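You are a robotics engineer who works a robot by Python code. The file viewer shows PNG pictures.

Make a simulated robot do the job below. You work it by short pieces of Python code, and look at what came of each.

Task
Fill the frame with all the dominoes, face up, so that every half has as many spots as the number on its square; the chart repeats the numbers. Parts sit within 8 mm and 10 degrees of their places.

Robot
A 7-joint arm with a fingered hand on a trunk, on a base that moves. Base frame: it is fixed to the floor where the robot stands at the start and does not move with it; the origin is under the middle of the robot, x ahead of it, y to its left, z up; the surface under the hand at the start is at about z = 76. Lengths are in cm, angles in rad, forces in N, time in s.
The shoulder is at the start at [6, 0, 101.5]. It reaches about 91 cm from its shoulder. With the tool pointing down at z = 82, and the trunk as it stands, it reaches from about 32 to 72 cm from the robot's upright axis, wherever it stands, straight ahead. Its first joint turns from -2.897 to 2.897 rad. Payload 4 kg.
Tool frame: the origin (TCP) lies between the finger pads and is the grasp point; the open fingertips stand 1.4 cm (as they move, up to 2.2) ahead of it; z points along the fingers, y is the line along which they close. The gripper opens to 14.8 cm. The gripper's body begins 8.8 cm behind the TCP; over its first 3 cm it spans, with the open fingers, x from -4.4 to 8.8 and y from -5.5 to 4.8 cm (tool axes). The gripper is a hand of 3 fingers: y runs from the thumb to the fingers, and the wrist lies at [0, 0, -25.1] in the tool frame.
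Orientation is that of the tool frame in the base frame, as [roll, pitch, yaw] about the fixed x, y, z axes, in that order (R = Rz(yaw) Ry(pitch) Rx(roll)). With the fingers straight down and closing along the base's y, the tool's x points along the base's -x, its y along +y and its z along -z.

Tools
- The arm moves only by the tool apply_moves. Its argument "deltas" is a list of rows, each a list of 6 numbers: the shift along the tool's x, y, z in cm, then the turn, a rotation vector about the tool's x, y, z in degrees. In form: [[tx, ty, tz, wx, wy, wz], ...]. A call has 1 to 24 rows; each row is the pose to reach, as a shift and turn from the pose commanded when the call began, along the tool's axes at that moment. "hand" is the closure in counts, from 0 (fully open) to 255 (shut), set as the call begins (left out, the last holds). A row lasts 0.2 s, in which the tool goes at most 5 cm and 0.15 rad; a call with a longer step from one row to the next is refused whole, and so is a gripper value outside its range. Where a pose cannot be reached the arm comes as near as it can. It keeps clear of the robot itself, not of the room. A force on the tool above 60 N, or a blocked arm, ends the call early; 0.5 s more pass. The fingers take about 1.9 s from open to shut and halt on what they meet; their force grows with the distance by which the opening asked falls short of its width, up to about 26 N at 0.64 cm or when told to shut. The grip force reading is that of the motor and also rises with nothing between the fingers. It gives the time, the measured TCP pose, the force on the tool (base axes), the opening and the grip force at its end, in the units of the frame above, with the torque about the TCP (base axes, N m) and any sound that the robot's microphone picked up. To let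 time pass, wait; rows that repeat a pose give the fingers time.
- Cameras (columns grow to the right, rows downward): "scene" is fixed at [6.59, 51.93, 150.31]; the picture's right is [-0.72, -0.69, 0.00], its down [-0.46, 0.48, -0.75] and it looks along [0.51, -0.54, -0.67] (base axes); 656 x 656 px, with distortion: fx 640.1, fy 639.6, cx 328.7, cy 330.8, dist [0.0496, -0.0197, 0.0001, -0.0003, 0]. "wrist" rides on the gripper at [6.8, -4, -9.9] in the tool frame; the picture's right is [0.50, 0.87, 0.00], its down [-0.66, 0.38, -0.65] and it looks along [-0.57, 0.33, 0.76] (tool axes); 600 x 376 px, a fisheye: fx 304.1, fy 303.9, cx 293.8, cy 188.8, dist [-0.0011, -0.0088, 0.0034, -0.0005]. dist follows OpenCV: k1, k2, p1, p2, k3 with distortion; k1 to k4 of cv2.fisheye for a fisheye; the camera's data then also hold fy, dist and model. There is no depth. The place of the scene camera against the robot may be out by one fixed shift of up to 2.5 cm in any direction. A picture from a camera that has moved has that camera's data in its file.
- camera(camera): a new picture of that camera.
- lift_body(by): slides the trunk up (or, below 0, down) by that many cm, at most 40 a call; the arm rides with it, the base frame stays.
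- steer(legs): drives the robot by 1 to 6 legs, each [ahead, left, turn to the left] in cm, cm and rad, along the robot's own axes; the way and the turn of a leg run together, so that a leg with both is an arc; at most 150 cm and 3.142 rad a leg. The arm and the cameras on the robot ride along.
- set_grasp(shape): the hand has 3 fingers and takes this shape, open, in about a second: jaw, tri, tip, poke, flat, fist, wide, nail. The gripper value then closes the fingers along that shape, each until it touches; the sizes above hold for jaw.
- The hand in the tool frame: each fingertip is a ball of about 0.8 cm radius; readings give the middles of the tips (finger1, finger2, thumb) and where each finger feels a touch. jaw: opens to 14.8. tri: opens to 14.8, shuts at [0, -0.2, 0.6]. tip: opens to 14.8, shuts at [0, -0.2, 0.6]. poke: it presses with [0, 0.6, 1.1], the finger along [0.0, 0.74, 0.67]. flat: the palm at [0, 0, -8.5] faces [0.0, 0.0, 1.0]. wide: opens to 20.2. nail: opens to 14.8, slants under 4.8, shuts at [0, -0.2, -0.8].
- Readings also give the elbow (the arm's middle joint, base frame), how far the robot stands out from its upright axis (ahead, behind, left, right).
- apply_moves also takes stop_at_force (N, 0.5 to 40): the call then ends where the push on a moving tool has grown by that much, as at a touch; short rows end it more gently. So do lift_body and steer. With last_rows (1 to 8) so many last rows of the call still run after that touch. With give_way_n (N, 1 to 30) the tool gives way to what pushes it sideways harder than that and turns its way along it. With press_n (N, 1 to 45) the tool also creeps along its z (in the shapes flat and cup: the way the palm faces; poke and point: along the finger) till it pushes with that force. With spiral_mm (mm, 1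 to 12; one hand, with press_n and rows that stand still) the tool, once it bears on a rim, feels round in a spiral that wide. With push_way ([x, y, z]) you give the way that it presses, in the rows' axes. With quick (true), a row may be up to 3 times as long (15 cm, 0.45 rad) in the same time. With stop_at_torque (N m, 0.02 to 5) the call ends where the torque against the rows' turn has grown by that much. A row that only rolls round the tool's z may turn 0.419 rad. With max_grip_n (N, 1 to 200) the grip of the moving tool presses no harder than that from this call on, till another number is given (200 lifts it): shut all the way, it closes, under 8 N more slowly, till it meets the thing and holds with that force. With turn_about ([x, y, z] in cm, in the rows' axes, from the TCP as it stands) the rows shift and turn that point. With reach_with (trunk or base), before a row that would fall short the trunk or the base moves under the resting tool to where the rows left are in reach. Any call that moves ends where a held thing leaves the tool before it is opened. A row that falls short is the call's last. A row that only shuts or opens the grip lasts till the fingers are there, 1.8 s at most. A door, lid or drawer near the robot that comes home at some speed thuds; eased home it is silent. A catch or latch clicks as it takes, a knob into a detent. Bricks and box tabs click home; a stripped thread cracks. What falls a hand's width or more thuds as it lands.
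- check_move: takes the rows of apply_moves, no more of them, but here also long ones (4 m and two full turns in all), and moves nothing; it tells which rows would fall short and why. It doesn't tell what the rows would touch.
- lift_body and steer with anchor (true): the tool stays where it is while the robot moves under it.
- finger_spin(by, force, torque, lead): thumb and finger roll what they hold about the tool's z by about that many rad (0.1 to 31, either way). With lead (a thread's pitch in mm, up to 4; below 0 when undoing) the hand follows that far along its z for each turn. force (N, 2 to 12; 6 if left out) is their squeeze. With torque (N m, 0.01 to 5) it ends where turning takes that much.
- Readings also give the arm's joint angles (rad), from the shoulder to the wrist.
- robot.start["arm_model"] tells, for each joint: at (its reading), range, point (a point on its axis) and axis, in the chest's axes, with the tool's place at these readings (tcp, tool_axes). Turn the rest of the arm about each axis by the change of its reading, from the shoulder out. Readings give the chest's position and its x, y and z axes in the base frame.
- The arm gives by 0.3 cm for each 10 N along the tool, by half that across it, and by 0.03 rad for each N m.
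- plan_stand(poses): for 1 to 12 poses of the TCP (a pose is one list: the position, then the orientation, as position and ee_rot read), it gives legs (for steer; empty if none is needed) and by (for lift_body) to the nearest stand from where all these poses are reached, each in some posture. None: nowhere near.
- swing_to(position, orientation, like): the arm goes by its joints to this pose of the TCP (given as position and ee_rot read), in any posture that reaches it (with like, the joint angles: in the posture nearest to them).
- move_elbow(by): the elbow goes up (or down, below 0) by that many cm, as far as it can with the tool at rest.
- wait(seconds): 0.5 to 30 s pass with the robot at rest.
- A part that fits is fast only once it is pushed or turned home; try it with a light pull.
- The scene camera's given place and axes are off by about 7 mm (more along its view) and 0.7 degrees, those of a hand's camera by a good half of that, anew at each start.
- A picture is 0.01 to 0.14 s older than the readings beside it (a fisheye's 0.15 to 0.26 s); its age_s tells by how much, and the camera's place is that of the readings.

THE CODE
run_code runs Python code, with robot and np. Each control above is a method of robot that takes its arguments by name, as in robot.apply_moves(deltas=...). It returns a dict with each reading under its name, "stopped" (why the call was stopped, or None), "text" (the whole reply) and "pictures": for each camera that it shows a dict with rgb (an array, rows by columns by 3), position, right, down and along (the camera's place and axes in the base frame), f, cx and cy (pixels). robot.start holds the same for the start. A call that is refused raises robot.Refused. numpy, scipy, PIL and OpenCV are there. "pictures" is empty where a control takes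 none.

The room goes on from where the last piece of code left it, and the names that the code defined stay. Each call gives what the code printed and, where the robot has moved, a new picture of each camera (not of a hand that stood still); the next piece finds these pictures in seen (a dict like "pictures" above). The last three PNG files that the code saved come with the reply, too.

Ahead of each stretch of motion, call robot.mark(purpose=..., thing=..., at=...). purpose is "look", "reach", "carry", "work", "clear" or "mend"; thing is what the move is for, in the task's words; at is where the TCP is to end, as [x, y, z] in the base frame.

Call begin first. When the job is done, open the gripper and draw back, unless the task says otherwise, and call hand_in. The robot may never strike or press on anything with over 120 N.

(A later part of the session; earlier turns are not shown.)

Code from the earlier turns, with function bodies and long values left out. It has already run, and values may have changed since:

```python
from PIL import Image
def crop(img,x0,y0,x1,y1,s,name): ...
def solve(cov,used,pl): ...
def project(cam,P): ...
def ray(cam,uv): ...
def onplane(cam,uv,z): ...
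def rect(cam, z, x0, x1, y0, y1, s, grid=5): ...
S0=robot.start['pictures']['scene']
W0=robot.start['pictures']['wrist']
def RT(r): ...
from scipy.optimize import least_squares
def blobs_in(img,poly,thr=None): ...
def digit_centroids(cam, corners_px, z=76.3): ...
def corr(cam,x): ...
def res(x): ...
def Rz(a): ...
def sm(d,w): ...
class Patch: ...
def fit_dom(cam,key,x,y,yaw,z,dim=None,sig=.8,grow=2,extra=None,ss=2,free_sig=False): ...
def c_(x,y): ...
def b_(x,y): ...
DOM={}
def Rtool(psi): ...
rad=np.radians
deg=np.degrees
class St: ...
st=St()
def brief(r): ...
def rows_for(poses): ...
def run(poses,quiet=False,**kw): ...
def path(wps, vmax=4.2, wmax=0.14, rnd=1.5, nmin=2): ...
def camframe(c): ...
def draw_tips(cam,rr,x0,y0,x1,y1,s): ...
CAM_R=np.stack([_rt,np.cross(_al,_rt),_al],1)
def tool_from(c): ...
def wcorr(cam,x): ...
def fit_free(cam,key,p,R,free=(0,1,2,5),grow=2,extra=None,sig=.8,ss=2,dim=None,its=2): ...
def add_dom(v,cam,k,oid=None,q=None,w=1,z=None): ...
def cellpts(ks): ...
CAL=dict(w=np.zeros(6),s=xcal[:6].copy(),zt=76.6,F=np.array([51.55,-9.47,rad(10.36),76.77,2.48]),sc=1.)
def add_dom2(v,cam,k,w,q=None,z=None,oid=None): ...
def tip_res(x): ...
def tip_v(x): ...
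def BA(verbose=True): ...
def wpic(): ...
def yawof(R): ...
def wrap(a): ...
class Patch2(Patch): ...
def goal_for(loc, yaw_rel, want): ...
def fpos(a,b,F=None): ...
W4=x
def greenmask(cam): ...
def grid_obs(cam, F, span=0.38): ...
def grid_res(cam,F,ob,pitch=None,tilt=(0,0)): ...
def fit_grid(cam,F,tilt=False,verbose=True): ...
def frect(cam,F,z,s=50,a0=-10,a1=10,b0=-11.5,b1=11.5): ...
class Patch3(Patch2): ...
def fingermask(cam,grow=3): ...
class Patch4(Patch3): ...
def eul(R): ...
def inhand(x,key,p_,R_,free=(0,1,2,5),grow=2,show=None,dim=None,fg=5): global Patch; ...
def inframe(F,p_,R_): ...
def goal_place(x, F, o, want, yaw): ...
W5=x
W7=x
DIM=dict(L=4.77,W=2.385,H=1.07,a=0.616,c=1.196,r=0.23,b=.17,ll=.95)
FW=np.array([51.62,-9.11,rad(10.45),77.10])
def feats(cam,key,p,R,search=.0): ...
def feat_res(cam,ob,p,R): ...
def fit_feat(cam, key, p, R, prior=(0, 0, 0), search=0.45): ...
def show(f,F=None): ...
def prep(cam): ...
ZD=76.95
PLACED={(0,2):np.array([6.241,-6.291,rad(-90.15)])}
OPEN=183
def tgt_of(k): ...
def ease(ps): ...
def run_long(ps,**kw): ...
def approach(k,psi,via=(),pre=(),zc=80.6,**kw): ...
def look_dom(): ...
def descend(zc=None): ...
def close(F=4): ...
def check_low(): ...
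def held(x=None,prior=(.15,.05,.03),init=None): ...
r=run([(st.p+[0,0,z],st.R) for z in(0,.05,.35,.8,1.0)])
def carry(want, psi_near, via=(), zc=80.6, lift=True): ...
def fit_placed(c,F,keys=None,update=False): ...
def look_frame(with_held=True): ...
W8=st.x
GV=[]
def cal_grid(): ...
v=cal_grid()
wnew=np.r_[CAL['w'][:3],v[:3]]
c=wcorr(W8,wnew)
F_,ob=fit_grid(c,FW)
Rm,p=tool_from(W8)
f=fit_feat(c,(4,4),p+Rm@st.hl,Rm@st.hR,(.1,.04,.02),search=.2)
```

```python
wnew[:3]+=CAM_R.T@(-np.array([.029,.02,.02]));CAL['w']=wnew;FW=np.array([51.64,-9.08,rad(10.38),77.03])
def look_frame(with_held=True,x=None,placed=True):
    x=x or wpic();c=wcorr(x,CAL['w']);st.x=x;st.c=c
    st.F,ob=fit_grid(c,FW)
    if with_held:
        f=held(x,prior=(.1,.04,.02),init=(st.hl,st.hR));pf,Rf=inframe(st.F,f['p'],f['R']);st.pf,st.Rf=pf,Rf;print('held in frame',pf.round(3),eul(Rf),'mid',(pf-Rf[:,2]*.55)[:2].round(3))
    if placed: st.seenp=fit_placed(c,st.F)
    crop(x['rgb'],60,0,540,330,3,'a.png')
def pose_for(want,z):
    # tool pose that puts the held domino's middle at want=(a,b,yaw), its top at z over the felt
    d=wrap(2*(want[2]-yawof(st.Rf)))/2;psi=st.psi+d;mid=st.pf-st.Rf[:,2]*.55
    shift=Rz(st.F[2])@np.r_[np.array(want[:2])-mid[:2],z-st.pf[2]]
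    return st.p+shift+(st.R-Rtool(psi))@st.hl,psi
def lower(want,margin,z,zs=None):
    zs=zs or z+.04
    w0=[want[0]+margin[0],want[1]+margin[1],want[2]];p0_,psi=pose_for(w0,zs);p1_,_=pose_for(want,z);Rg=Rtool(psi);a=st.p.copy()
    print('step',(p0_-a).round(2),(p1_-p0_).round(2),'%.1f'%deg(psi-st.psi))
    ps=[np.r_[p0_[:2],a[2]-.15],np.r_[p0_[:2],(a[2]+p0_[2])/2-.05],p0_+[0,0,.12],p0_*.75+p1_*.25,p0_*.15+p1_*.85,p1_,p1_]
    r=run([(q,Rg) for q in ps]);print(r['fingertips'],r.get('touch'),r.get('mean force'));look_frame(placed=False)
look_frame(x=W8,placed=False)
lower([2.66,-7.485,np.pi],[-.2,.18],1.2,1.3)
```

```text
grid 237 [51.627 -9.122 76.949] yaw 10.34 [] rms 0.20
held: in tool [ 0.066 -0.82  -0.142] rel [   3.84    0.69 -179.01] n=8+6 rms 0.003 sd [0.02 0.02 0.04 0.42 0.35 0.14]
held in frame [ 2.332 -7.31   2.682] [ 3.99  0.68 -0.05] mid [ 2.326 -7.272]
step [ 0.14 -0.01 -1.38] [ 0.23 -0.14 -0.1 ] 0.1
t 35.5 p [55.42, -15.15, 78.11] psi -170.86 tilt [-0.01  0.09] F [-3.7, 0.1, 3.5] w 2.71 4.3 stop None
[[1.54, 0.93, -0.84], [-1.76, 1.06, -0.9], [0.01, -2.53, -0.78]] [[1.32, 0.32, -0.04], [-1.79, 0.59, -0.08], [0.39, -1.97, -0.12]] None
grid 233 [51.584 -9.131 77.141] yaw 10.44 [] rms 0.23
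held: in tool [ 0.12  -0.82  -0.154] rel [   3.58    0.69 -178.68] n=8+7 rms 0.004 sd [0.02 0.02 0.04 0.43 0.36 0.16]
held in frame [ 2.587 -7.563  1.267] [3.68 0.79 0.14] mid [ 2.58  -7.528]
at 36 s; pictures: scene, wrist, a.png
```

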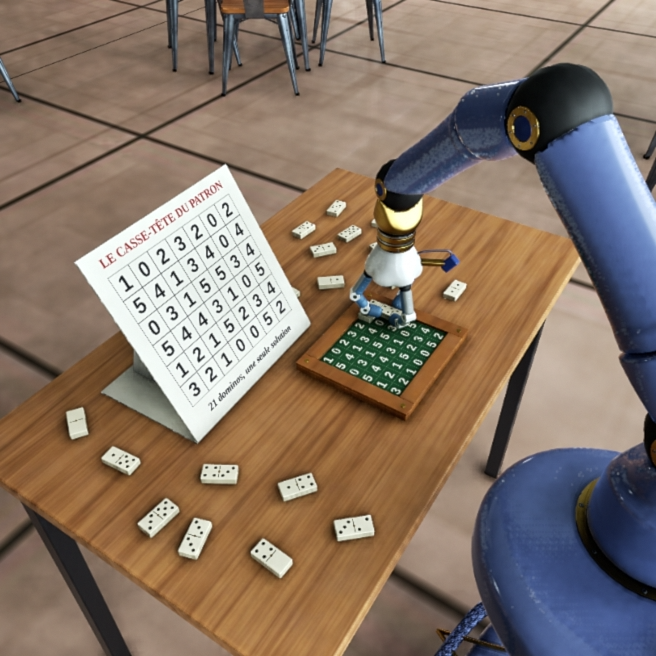

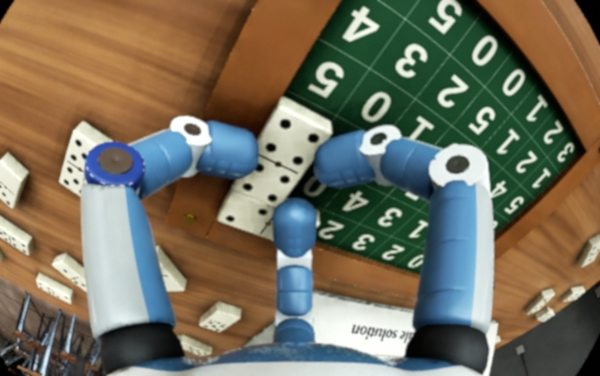

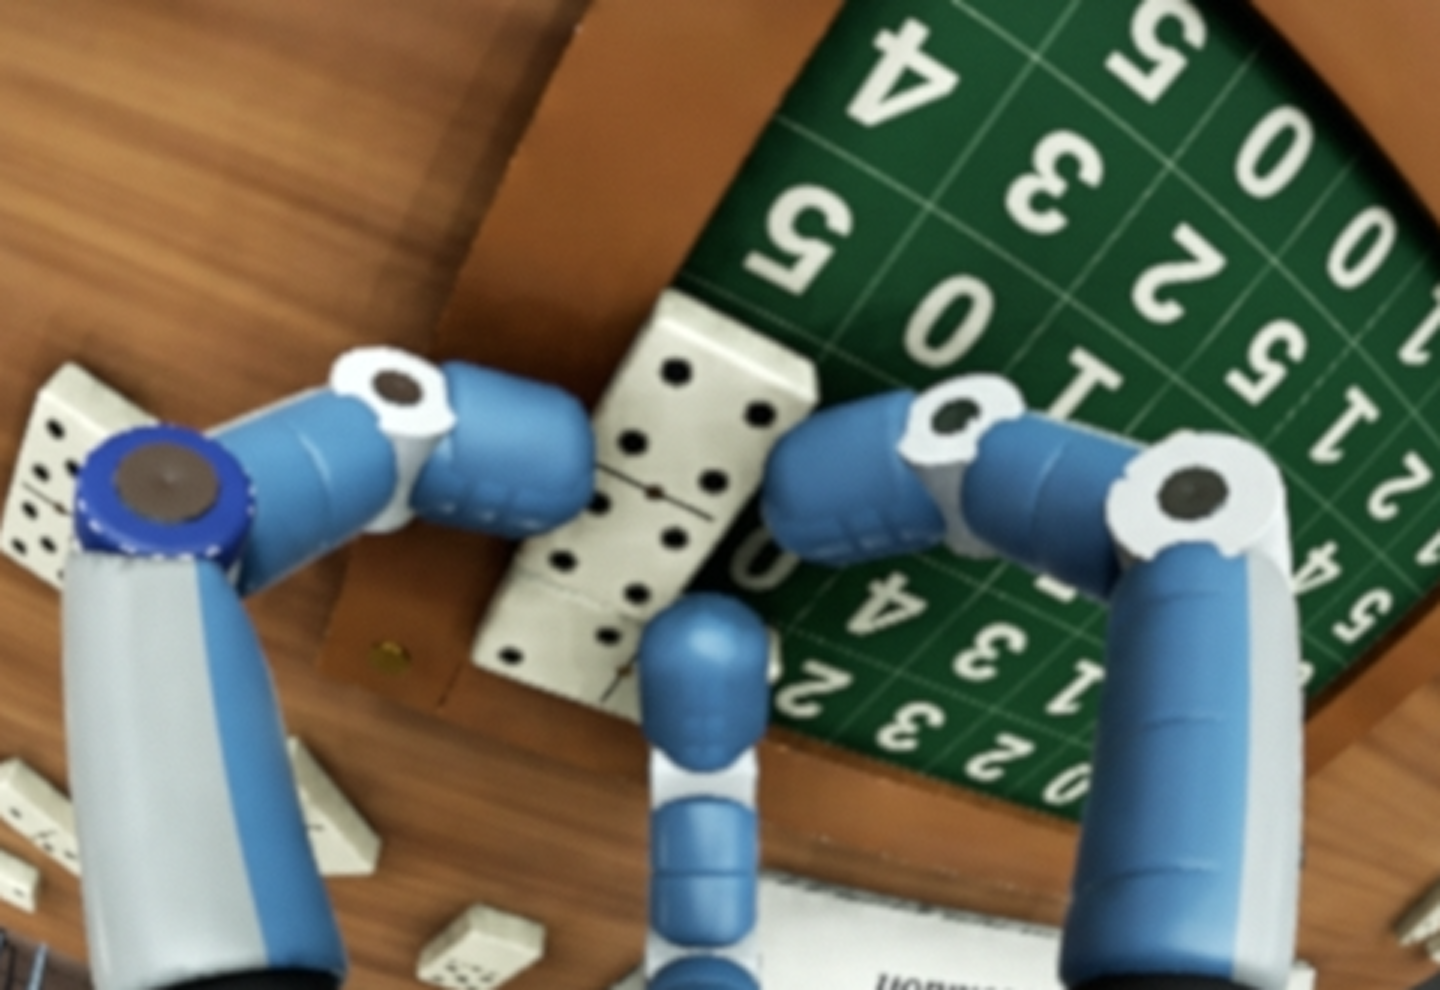

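```python
def release(up=2.2):
    robot.mark(purpose='clear',thing='domino %d-%d'%st.k,at=[float(st.p[0]),float(st.p[1]),float(st.p[2]+up)])
    a=st.p.copy();r=run([(a+[0,0,z],st.R) for z in(0,.5,up*.7,up-.05,up)],hand=OPEN);return r
PLACED[(4,4)]=np.array([2.62,-7.5,np.pi])
r=release();look_frame(False)
c=st.c;F_=st.F
for k in PLACED:
    q=PLACED[k];P=np.r_[fpos(q[0],q[1],F_),F_[3]+1.07]
    print(k,show(fit_feat(c,k,P,Rz(F_[2]+q[2]),(.3,0,0),search=.25),F_))
o=inhand(st.x,(4,4),np.r_[fpos(2.62,-7.5,F_),F_[3]+1.07],Rz(F_[2]+np.pi),fg=3);print(inframe(F_,o[0],o[1])[0])
W9=st.x;Image.fromarray(frect(c,F_,1.07,s=90,a0=-2,a1=9,b0=-11,b1=-1)).save('b.png')
```

```text
t 37.8 p [55.52, -15.15, 80.28] psi -170.86 tilt [-0.01  0.09] F [-0.2, -0.8, -0.5] w 4.15 0.1 stop None
grid 247 [51.656 -9.011 77.279] yaw 10.35 [] rms 0.24
   (0, 2) [ 6.25 -6.28] yaw -90.2 moved [0.01 0.01] -0.1 n=3+8 rms 0.002
   (4, 4) [ 2.66 -7.48] yaw 180.0 moved [0.04 0.02] -0.0 n=8+8 rms 0.003
(0, 2) [ 6.199 -6.302  1.133] [ -0.     0.   -90.23] n=3+8 rms 0.001 sd [0.04 0.03 0.06 0.   0.   0.29]
(4, 4) [ 2.638 -7.489  1.108] [ -0.    -0.   179.99] n=8+8 rms 0.002 sd [0.01 0.01 0.03 0.   0.   0.13]
[ 2.608001   -7.50107305  1.15951746]
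at 38 s; pictures: scene, wrist, a.png, b.png
```

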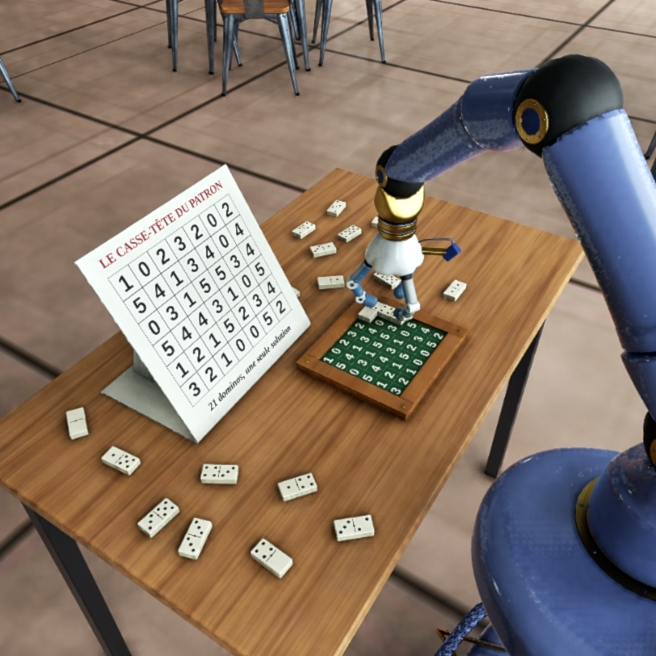

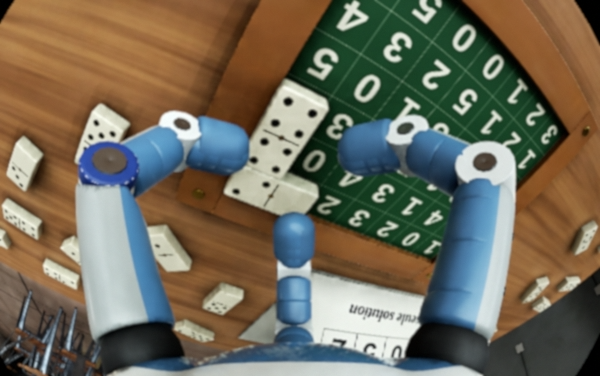

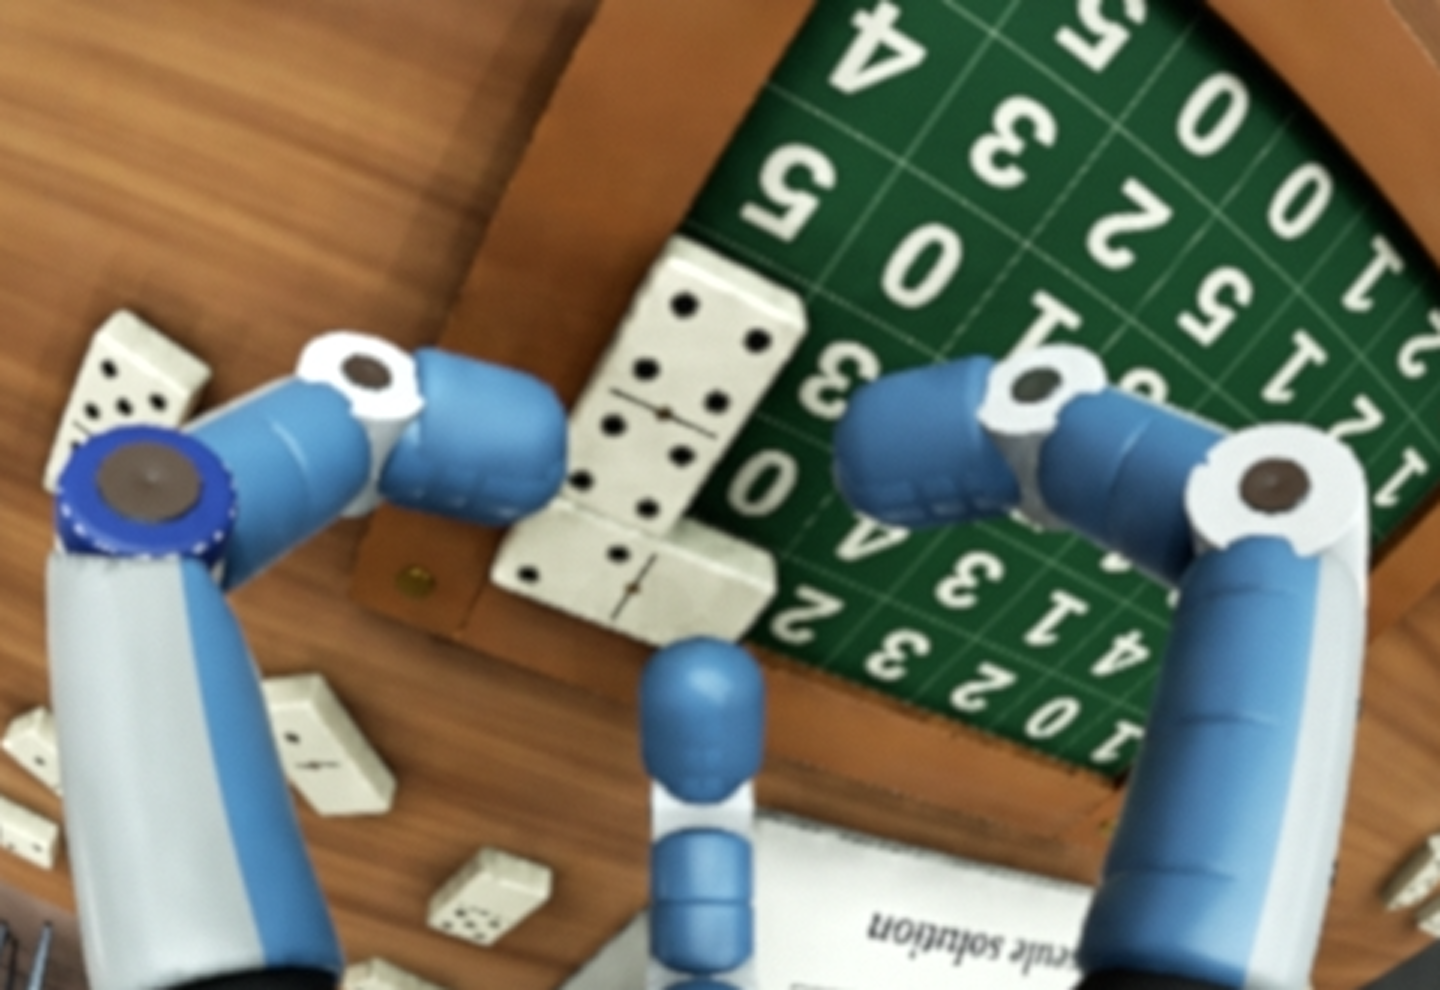

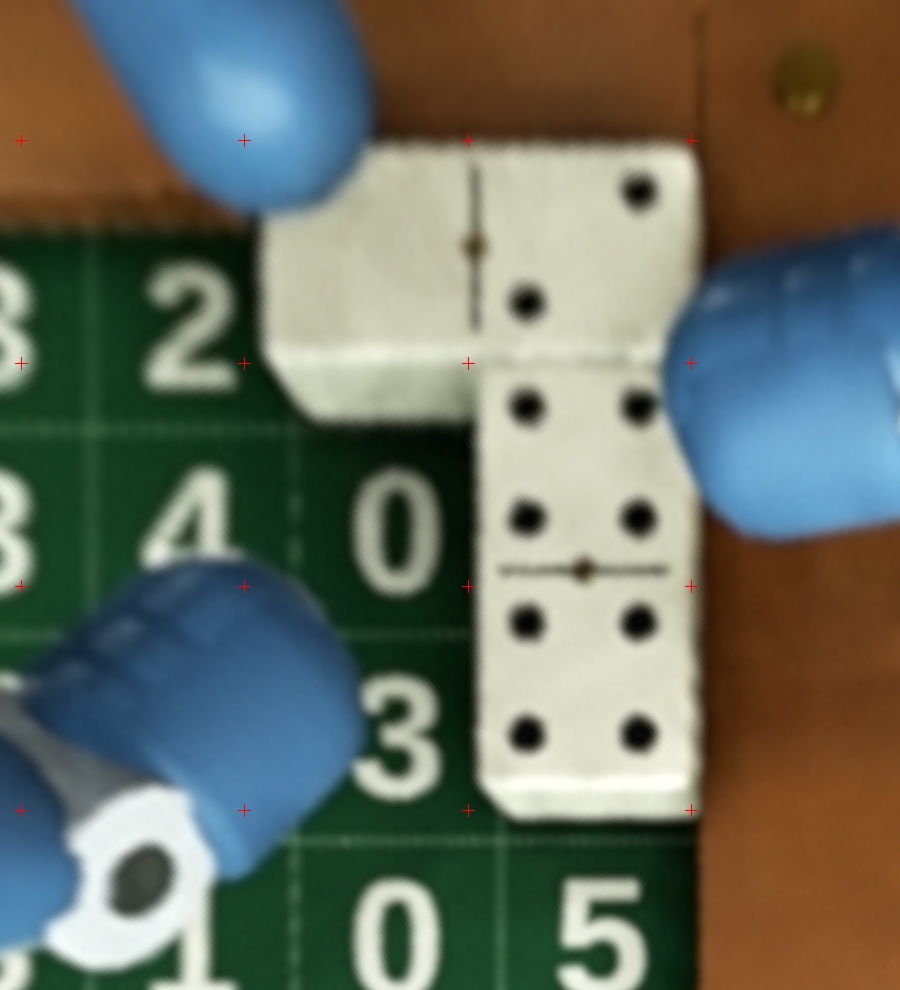

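```python
DIM.update(c=1.2,a=.619,L=4.78,W=2.39)
PLACED[(4,4)]=np.array([2.66,-7.48,np.pi]);PLACED[(0,2)]=np.array([6.245,-6.285,-np.pi/2])
PH=rad(10.4);T2=Rz(PH)[:2,:2]
def tf(p): return np.asarray(p)[...,:2]@T2
def ft(p): return np.asarray(p)@T2.T
SC=corr(S0,CAL['s']);c0=wcorr(W0,CAL['w'])
for z in(0,8,16,30,45):
    print(z,'wrist: wheel tip',onplane(c0,[(415,36),(373,18),(360,2),(440,31),(462,24)],z)[:,:2].round(0).tolist(),' scene:',onplane(SC,[(482,604),(437,630),(437,652),(490,622)],z)[:,:2].round(0).tolist())
print('legs',tf(onplane(SC,[(491,475)],0)),tf(onplane(c0,[(418,62)],0)))
print('table corners',tf(onplane(SC,[(587,244),(337,168),(0,482),(341,655),(0,424)],75.9)).round(1),tf(onplane(c0,[(556,178),(26,2)],75.9)).round(1))
for k in DOM: print(k,tf(DOM[k][:2]).round(1),round(deg(wrap(DOM[k][2])),1),'->',round(deg(wrap(tgt_of(k)[2]+PH)),1))
print(st.last['stands out'],st.last['text'])
crop(S0['rgb'],420,560,560,656,8,'a.png')
```

```text
0 wrist: wheel tip [[21.0, 25.0], [25.0, 7.0], [23.0, -0.0], [13.0, 32.0], [4.0, 38.0]]  scene: [[27.0, -23.0], [31.0, -11.0], [29.0, -7.0], [24.0, -21.0]]
8 wrist: wheel tip [[22.0, 21.0], [26.0, 5.0], [23.0, -2.0], [14.0, 28.0], [6.0, 33.0]]  scene: [[26.0, -19.0], [30.0, -7.0], [27.0, -4.0], [23.0, -17.0]]
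16 wrist: wheel tip [[22.0, 18.0], [26.0, 3.0], [24.0, -4.0], [15.0, 24.0], [7.0, 29.0]]  scene: [[25.0, -15.0], [29.0, -4.0], [26.0, -0.0], [22.0, -13.0]]
30 wrist: wheel tip [[23.0, 11.0], [26.0, -2.0], [24.0, -7.0], [17.0, 16.0], [10.0, 21.0]]  scene: [[23.0, -8.0], [26.0, 2.0], [24.0, 5.0], [20.0, -6.0]]
45 wrist: wheel tip [[23.0, 4.0], [26.0, -6.0], [24.0, -10.0], [18.0, 9.0], [13.0, 12.0]]  scene: [[21.0, -0.0], [24.0, 8.0], [22.0, 11.0], [18.0, 1.0]]
legs [[ 34.75204327 -62.5287989 ]] [[34.33048621 26.90493002]]
table corners [[ 30.2 -67.6]
 [ 89.2 -67.3]
 [ 80.   31.9]
 [ 29.6  25.9]
 [ 88.7  25.5]] [[ 29.8  31.1]
 [ 30.2 -67.3]]
(0, 0) [79.1 19.6] 156.3 -> -79.6
(1, 5) [68.8 20.9] -164.3 -> -169.6
(4, 4) [56.3 -0.8] -69.2 -> -169.6
(0, 2) [43.   1.4] 24.9 -> -79.6
(3, 4) [55.9 15.2] 41.5 -> -169.6
(1, 4) [45.8 11.2] -115.9 -> -169.6
(3, 5) [58.1 24.5] -84.0 -> -169.6
(3, 3) [52.2 24.2] -62.0 -> -169.6
(0, 4) [42.6 21.2] 6.2 -> -169.6
(2, 3) [36.3 12.3] 53.4 -> -79.6
(1, 1) [ 45.9 -39.1] -80.0 -> -169.6
(5, 5) [ 58.  -35.3] -3.5 -> -79.6
(0, 1) [ 66.3 -28.9] -128.9 -> 100.4
(0, 3) [ 63.5 -42.7] -13.8 -> -169.6
(1, 3) [ 73.3 -36.8] 63.6 -> -169.6
(4, 5) [ 71.9 -44.5] -88.9 -> 10.4
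(1, 2) [ 67.8 -51.6] -159.6 -> 10.4
(2, 4) [ 80.5 -40.5] -84.9 -> -169.6
(2, 2) [ 79.4 -51.3] -72.2 -> -169.6
[62.2, 28.5, 32.5, 26.1] time_s: 37.8
position: [55.52, -15.15, 80.28]
ee_rot: [3.14, 0.0, -2.982]
contact_force: [-0.2, -0.8, -0.5]
torque: [0.0, -0.01, 0.01]
grip_width: 4.15
grasp_force: 0.1
shape: nail
fingertips: [[2.53, 1.39, -0.83], [-2.64, 1.52, -0.8], [0.02, -2.86, -0.77]]
joint angles: [0.262, 0.733, -0.052, 1.567, 0.049, 0.843, -2.065]
elbow: [30.15, -6.61, 124.23]
joints allow a turn about the tool's z of: [5.76, -1.571]
trunk travel left (down, up): [-45.1, 13.9]
robot x, y, heading: [0.25, 0.25, 0.003]
stands out: [62.2, 28.5, 32.5, 26.1]
chest position: [-0.01, 0.06, 101.67]
chest axes: [[1.0, 0.0, -0.0001], [0.0, 1.0, 0.0], [0.0001, 0.0, 1.0]]
at 38 s; pictures: a.png
```

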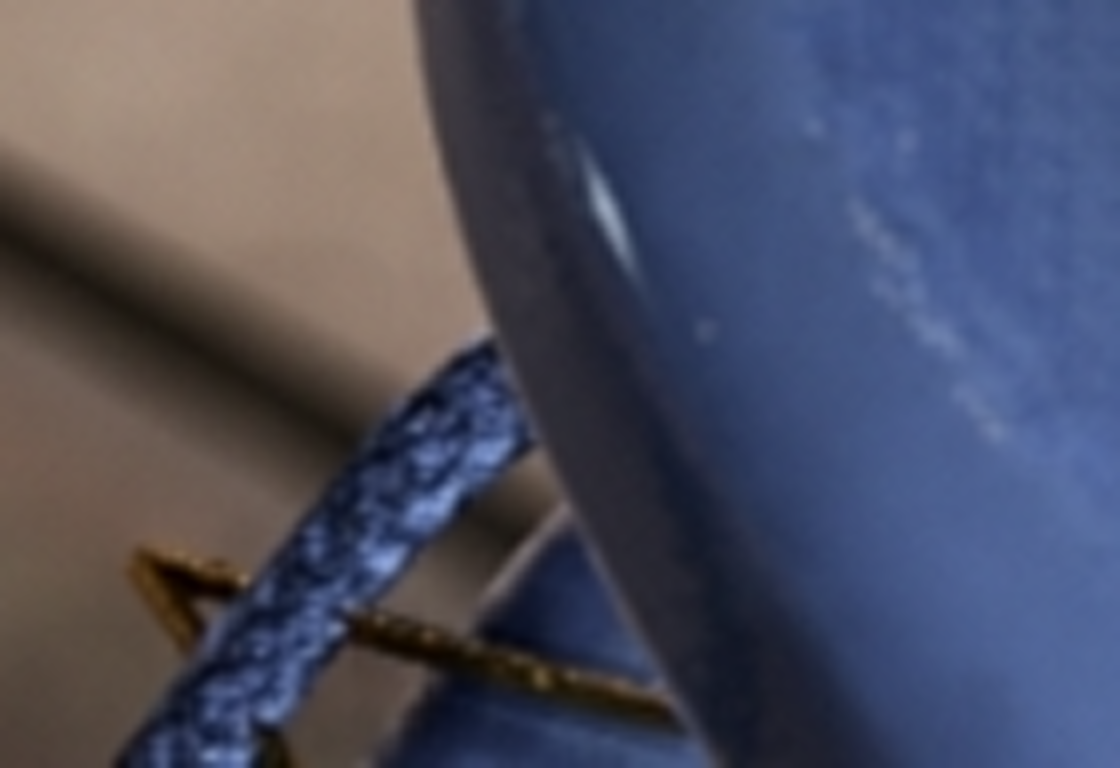

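```python
st.base=np.array([0.,0.,0.])
def sync(r,keep_tilt=True):
    # after a move of the base or trunk: take the tool's pose from the readings
    Rm,p=RT(r);x=wpic();Rc,pc=tool_from(x);st.p=(p+pc)/2
    a=(yawof(Rm)+wrap(yawof(Rc)-yawof(Rm))/2);st.psi=st.psi+wrap(a-st.psi);st.R=Rtool(st.psi);st.last=r
def drive(XY,heading=None,**kw):
    b=np.array(st.last['robot x, y, heading'],float)-[.25,.25,.003];d=Rz(b[2])[:2,:2].T@(ft(XY)-b[:2])
    r=robot.steer(legs=[[float(d[0]),float(d[1]),0. if heading is None else float(heading-b[2])]],**kw);print(r['text']);sync(r);return r
robot.mark(purpose='reach',thing='domino 0-3',at=[70.2,-30.0,76.8])
r=drive([3.5,-30])
s=robot.camera(camera='scene')['pictures']['scene'];print(s['position'])
crop(s['rgb'],430,200,656,600,3,'a.png')
```

```text
time_s: 40.0
position: [64.68, -43.6, 80.28]
ee_rot: [3.139, 0.0, -2.977]
contact_force: [0.8, -0.2, 1.0]
torque: [0.04, 0.01, 0.01]
grip_width: 4.15
grasp_force: 0.0
shape: nail
fingertips: [[2.53, 1.39, -0.83], [-2.64, 1.52, -0.8], [0.02, -2.86, -0.77]]
joint angles: [0.262, 0.733, -0.052, 1.566, 0.049, 0.845, -2.063]
elbow: [39.43, -35.4, 124.19]
trunk travel left (down, up): [-45.1, 13.9]
robot x, y, heading: [8.94, -28.92, 0.004]
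stands out: [62.3, 32.2, 32.4, 30.2]
chest position: [9.0, -28.89, 101.6]
chest axes: [[1.0, 0.0051, -0.0001], [-0.0051, 1.0, 0.0003], [0.0001, -0.0003, 1.0]]
[  6.59  51.93 150.31]
at 40 s; pictures: scene, wrist, a.png
```

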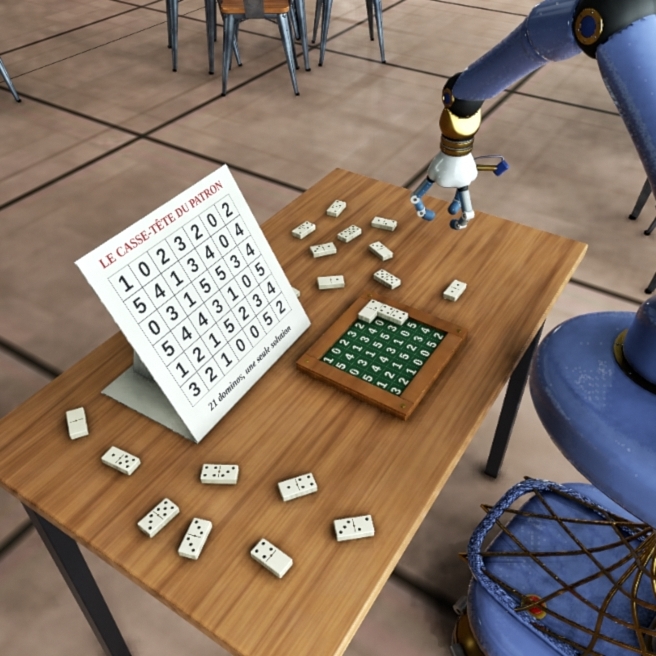

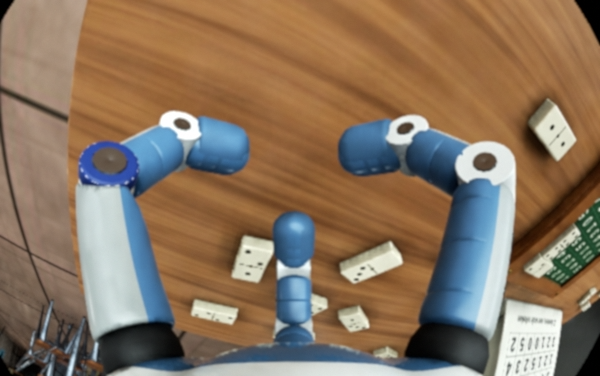

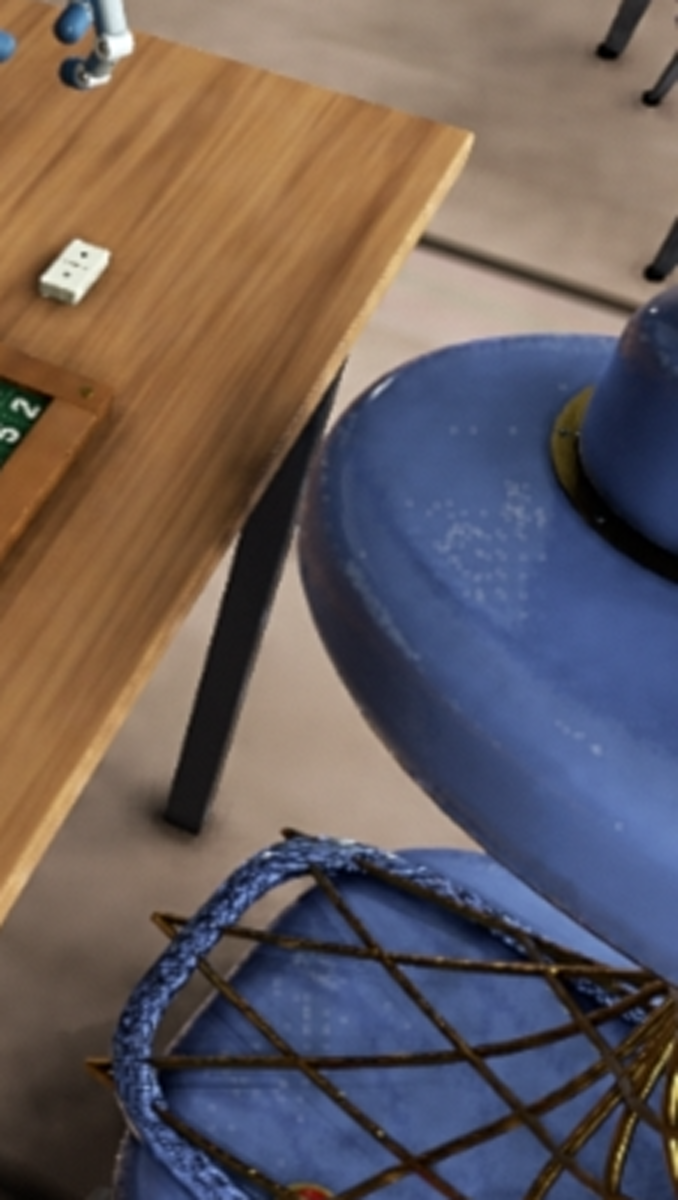

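```python
for name,px in dict(waist=(655,528),waist2=(640,531),ring_far=(530,480),ring_front=(472,548),spike=(458,553),chest_front=(530,378),chest_low=(600,485),chest_low2=(655,532),hub=(640,570),hub2=(636,610)).items():
    d=ray(SC,px)[0];o_=SC['position'];out=[]
    for y in(-39,-29,-19,-10):
        P=o_+d*(y-o_[1])/d[1];out.append((P-[9,-28.9,0]).round(1).tolist())
    print(name,out)
crop(s['rgb'],520,440,656,656,6,'a.png')
x=wpic();c=wcorr(x,CAL['w'])
for k in[(0,3),(1,2),(1,1)]: print(k,show(fit_feat(c,k,np.r_[DOM[k][:2],ZD],Rz(DOM[k][2]),(.1,0,0),search=.7)),DOM[k])
```

```text
waist [[-2.8, -10.1, 38.2], [-2.9, -0.1, 50.3], [-2.9, 9.9, 62.5], [-3.0, 18.9, 73.5]]
waist2 [[-1.0, -10.1, 34.9], [-1.2, -0.1, 47.4], [-1.5, 9.9, 60.0], [-1.7, 18.9, 71.2]]
ring_far [[21.8, -10.1, 29.2], [19.0, -0.1, 42.4], [16.3, 9.9, 55.5], [13.8, 18.9, 67.3]]
ring_front [[30.1, -10.1, -10.2], [26.4, -0.1, 7.2], [22.8, 9.9, 24.7], [19.5, 18.9, 40.4]]
spike [[33.5, -10.1, -17.1], [29.5, -0.1, 1.1], [25.5, 9.9, 19.3], [21.8, 18.9, 35.7]]
chest_front [[28.3, -10.1, 57.2], [24.8, -0.1, 67.3], [21.4, 9.9, 77.4], [18.3, 18.9, 86.5]]
chest_low [[8.8, -10.1, 40.5], [7.5, -0.1, 52.4], [6.2, 9.9, 64.3], [5.0, 18.9, 75.0]]
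chest_low2 [[-3.2, -10.1, 37.1], [-3.2, -0.1, 49.4], [-3.2, 9.9, 61.7], [-3.2, 18.9, 72.8]]
hub [[-4.5, -10.1, 24.1], [-4.3, -0.1, 37.8], [-4.2, 9.9, 51.5], [-4.1, 18.9, 63.9]]
hub2 [[-7.8, -10.1, 11.2], [-7.3, -0.1, 26.3], [-6.8, 9.9, 41.4], [-6.4, 18.9, 55.0]]
(0, 3) [ 70.403 -30.555  76.96 ] [  0.     0.   -14.15] n=4+8 rms 0.005 sd [0.05 0.08 0.06 0.   0.   0.32] [ 70.19069775 -30.51608239  -0.24030908]
(1, 2) [ 76.231 -38.568  76.938] [  -0.     -0.   -159.29] n=4+6 rms 0.010 sd [0.06 0.03 0.04 0.   0.   0.2 ] [ 75.97263882 -38.53434487  -2.7864155 ]
(1, 1) [ 52.476 -30.144  76.948] [ -0.     0.   -79.97] n=3+8 rms 0.004 sd [0.03 0.08 0.06 0.   0.   0.26] [ 52.20309947 -30.15303523  -1.39701174]
at 40 s; pictures: a.png
```

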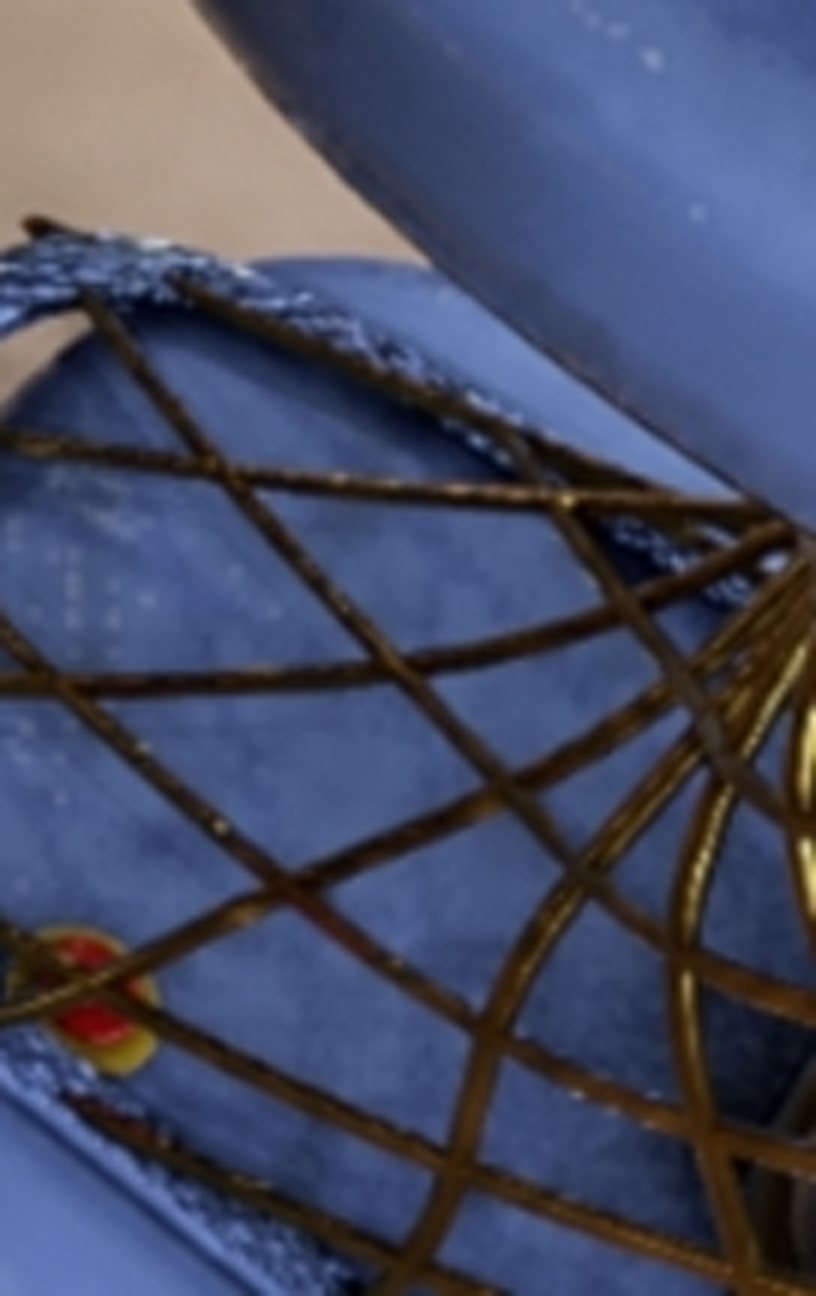

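```python
c9=wcorr(W9,CAL['w']);c8=wcorr(W8,CAL['w']);c7=wcorr(W7,CAL['w'])
ims=[rect(c,ZD,62,92,-20,4,26,grid=2) for c in(c8,wcorr(W0,CAL['w']))]
Image.fromarray(np.hstack(ims)).save('a.png')
Image.fromarray(np.hstack([rect(c,ZD,62,92,-20,4,26,grid=2) for c in(c7,c9)])).save('b.png')
```

```text
at 40 s; pictures: a.png, b.png
```

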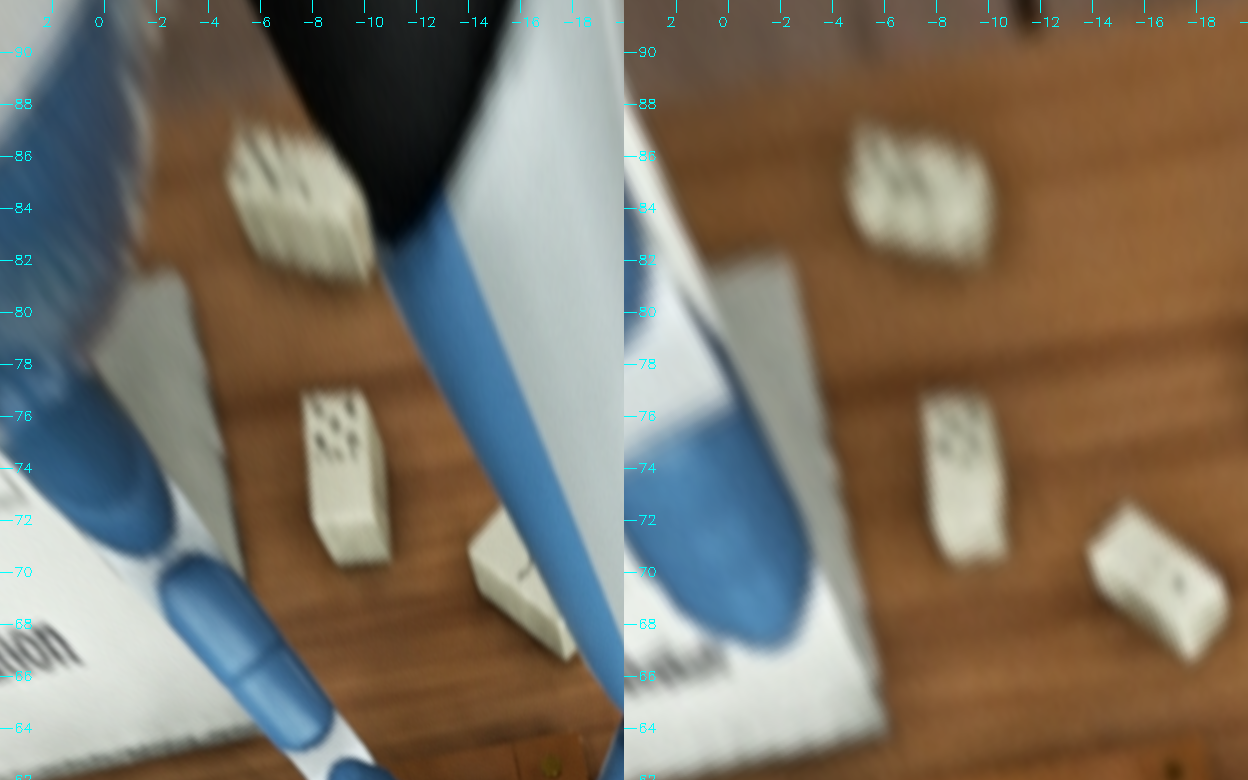

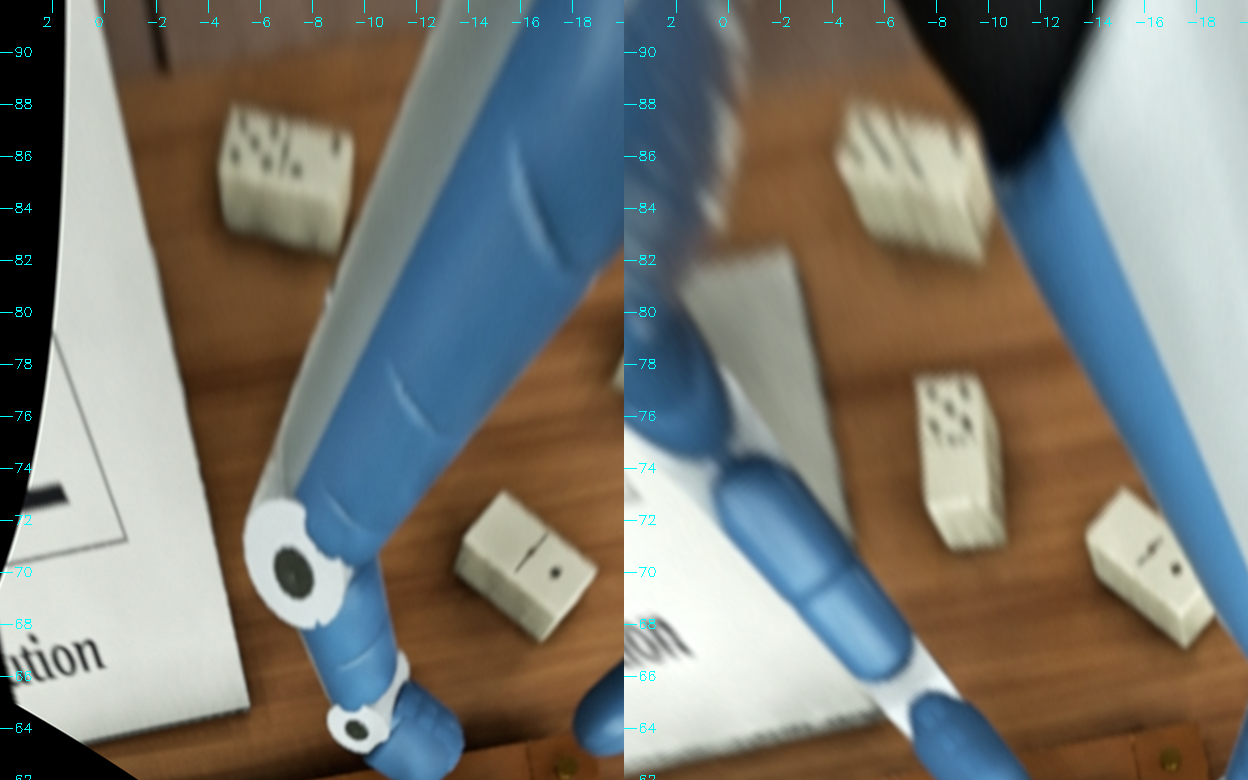

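```python
DOM[(0,5)]=np.array([74.6,-8.8,rad(4)]);DOM[(2,5)]=np.array([86.0,-7.2,rad(76)])
DOM[(0,3)]=np.array([70.35,-30.55,rad(-14)])
GR=np.array([0,-.7,-.18])
def descend(zc=None):
    d=wrap(2*st.rel)/2;tg,psi=goal_for(st.loc,d,GR+[0,0,-.03])
    if zc is not None: tg[2]=zc
    Rg=Rtool(psi);a=st.p.copy();print('step',(tg-a).round(2),'%.1f'%deg(d))
    r=run([(np.r_[a[:2]*.3+tg[:2]*.7,a[2]-.35],Rtool(st.psi+.7*d)),(tg+[0,0,.45],Rg),(tg+[0,0,.05],Rg),(tg,Rg)],quiet=True)
def grab():
    descend();loc=check_low()
    if not(-.3<loc[2]<-.05 and abs(loc[1]-GR[1])<.25 and abs(loc[0])<.3): print('NOT CLOSED');return False
    r=close()
    x=wpic();c=wcorr(x,CAL['w']);Rm,p=tool_from(x)
    f=fit_feat(c,st.k,p+Rm@loc,st.f['R'],(.06,0,0));st.hl=Rm.T@(f['p']-p);st.hR=Rm.T@f['R'];print('closed',st.hl.round(3),eul(Rtool(0)@st.hR));crop(x['rgb'],170,50,420,260,4,'a.png');return True
f=approach((0,3),rad(166),hand=OPEN)
if np.abs(st.loc[:2]-GR[:2]).max()<.8: grab()
```

```text
t 41.9 p [70.5, -29.95, 78.26] psi 165.87 tilt [0.01 0.03] F [-0.7, 0.0, -0.3] w 4.15 0.0 stop None
feat [ 70.347 -30.471  76.918] [ -0.    -0.   -14.11] n=4+8 rms 0.002 sd [0.04 0.01 0.05 0.   0.   0.29]
edge [ 70.288 -30.486  77.   ] [ -0.   -0.  -14.1] 7.5
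in tool [ 0.014 -0.626  1.345] rel yaw 180.0 cam tool-cmd [-0.04 -0.01  0.05] z cmd of top 76.92
step [ 0.01  0.08 -1.56] -0.0
low: in tool [-0.077 -0.644 -0.189] edge [-0.066 -0.657 -0.206] rel -179.9 cmd z 76.71
t 44.6 p [70.32, -29.81, 76.91] psi 165.87 tilt [0.01 0.03] F [-0.8, -0.3, 2.0] w 2.75 4.3 stop None
[[1.64, 1.04, -0.91], [-1.36, 1.02, -0.88], [-0.02, -2.5, -0.77]] [[1.36, 0.55, -0.09], [-1.2, 0.23, -0.09], [-0.07, -1.95, -0.3]]
closed [-0.004 -0.759 -0.203] [  0.    -0.1  176.52]
at 45 s; pictures: scene, wrist, a.png
```

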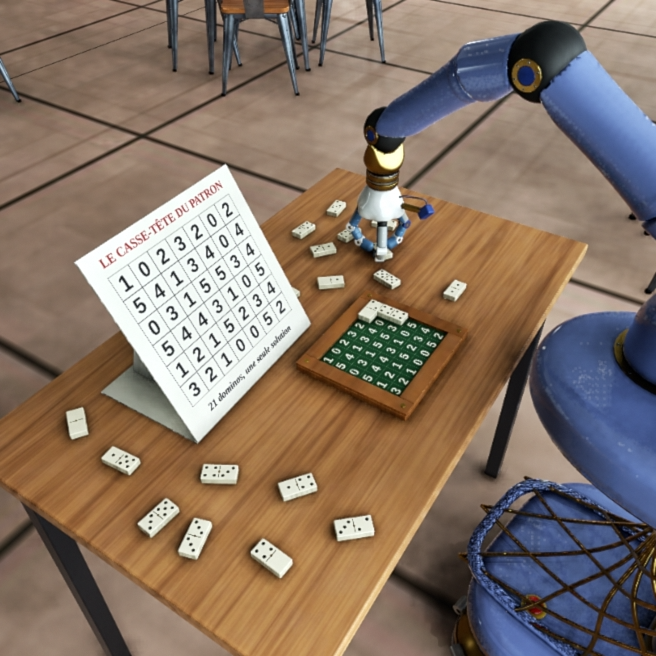

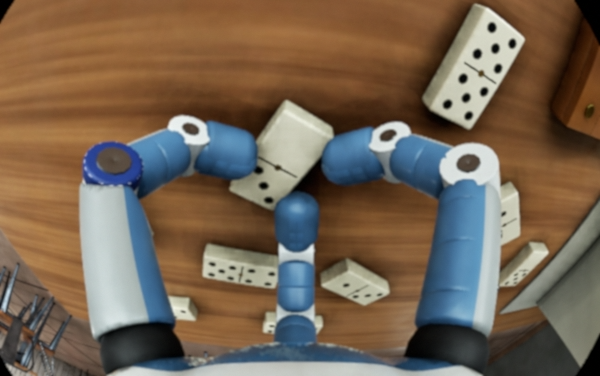

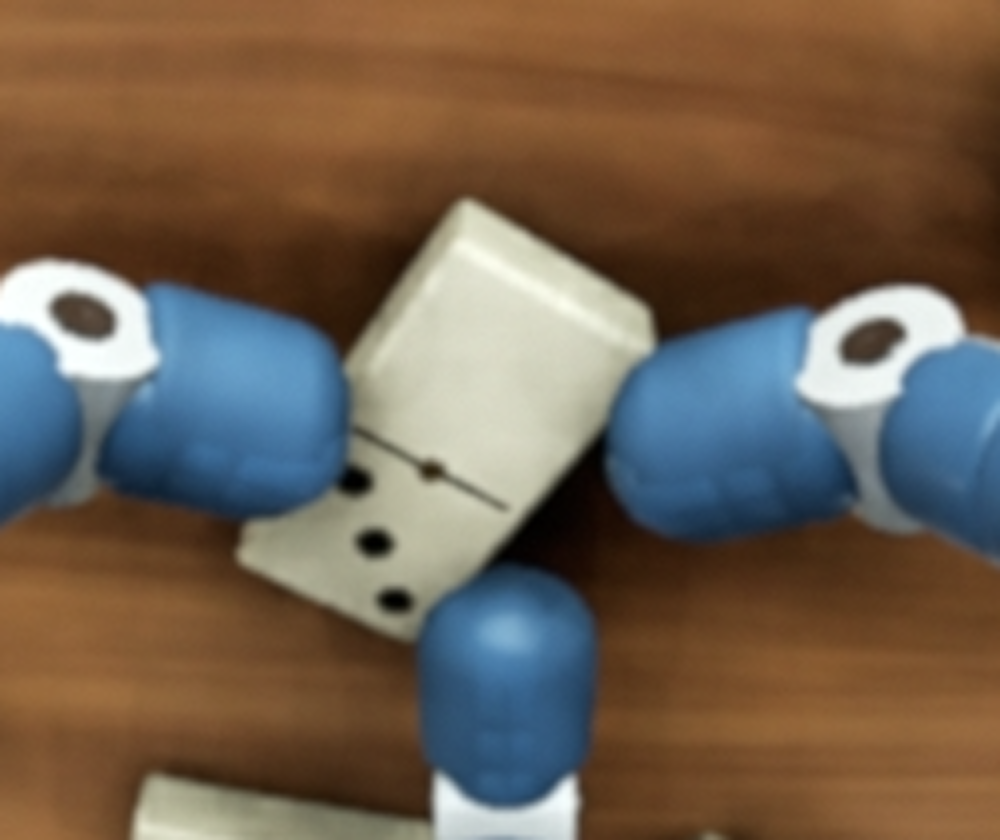

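```python
def path_from(p,wps,**kw):
    keep=st.p;st.p=np.array(p,float)
    try: return path(wps,**kw)
    finally: st.p=keep
def carry(want,psi_near,via=(),zc=80.6,margin=(-.2,.2),vmax=3.6):
    want=[want[0]+margin[0],want[1]+margin[1],want[2]]
    Rl=st.hR;yaw_now=yawof(st.R@Rl);psi=st.psi+wrap(FW[2]+want[2]-yaw_now)
    per=np.pi if st.k[0]==st.k[1] else 2*np.pi;psi+=per*np.round((psi_near-psi)/per)
    t=np.r_[fpos(want[0],want[1],FW),FW[3]+2.5]-Rtool(psi)@(st.hl*[1,1,0]+[0,-.04,-.12])
    robot.mark(purpose='carry',thing='domino %d-%d'%st.k,at=[float(t[0]),float(t[1]),float(t[2]-1.1)])
    d=t[:2]-(np.array(via[-1][:2]) if len(via) else st.p[:2]);u=d/np.linalg.norm(d);n=min(2.5,np.linalg.norm(d)/3)
    wp=list(via)+[[*(t[:2]-u*n),zc,psi-np.sign(psi-st.psi)*min(abs(psi-st.psi)*.08,.1)],[*t,psi]];pre=[];a=st.p
    if st.p[2]<zc-1.5:
        pre=[(st.p+[0,0,.12],st.R),(st.p+[0,0,.7],st.R)];a=pre[-1][0];wp=[[*st.p[:2],zc-.6,st.psi]]+wp
    ps=pre+ease(path_from(a,wp,vmax=vmax,wmax=.145,rnd=1.0));print(len(ps),'rows, psi %.1f'%deg(psi))
    r=run_long(ps);print(r['fingertips'],r.get('touch'));st.hl=st.hl*[1,1,0]+[0,-.04,-.12];return look_frame()
WANT=[2.66,-5.09,np.pi]
carry(WANT,rad(10))
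```

```text
24 rows, psi 13.9
t 50.0 p [55.14, -14.11, 79.51] psi 13.69 tilt [0.03 0.1 ] F [-0.1, -0.2, -0.2] w 2.58 4.2 stop None
[[1.66, 0.97, -0.93], [-1.36, 0.89, -0.95], [-0.02, -2.5, -0.77]] [[1.49, 0.33, -0.13], [-1.2, 0.3, -0.08], [-0.38, -2.16, -0.04]]
grid 220 [51.37  -9.137 77.013] yaw 10.30 [] rms 0.19
held: in tool [ 0.072 -0.85  -0.161] rel [  4.79  -0.73 177.92] n=3+7 rms 0.001 sd [0.05 0.04 0.09 1.04 0.69 0.49]
held in frame [ 2.706 -4.784  2.602] [   4.66   -0.58 -178.72] mid [ 2.701 -4.829]
   (0, 2) [ 6.23 -6.32] yaw -89.9 moved [-0.02 -0.03] 0.1 n=3+8 rms 0.005
at 50 s; pictures: scene, wrist, a.png
```

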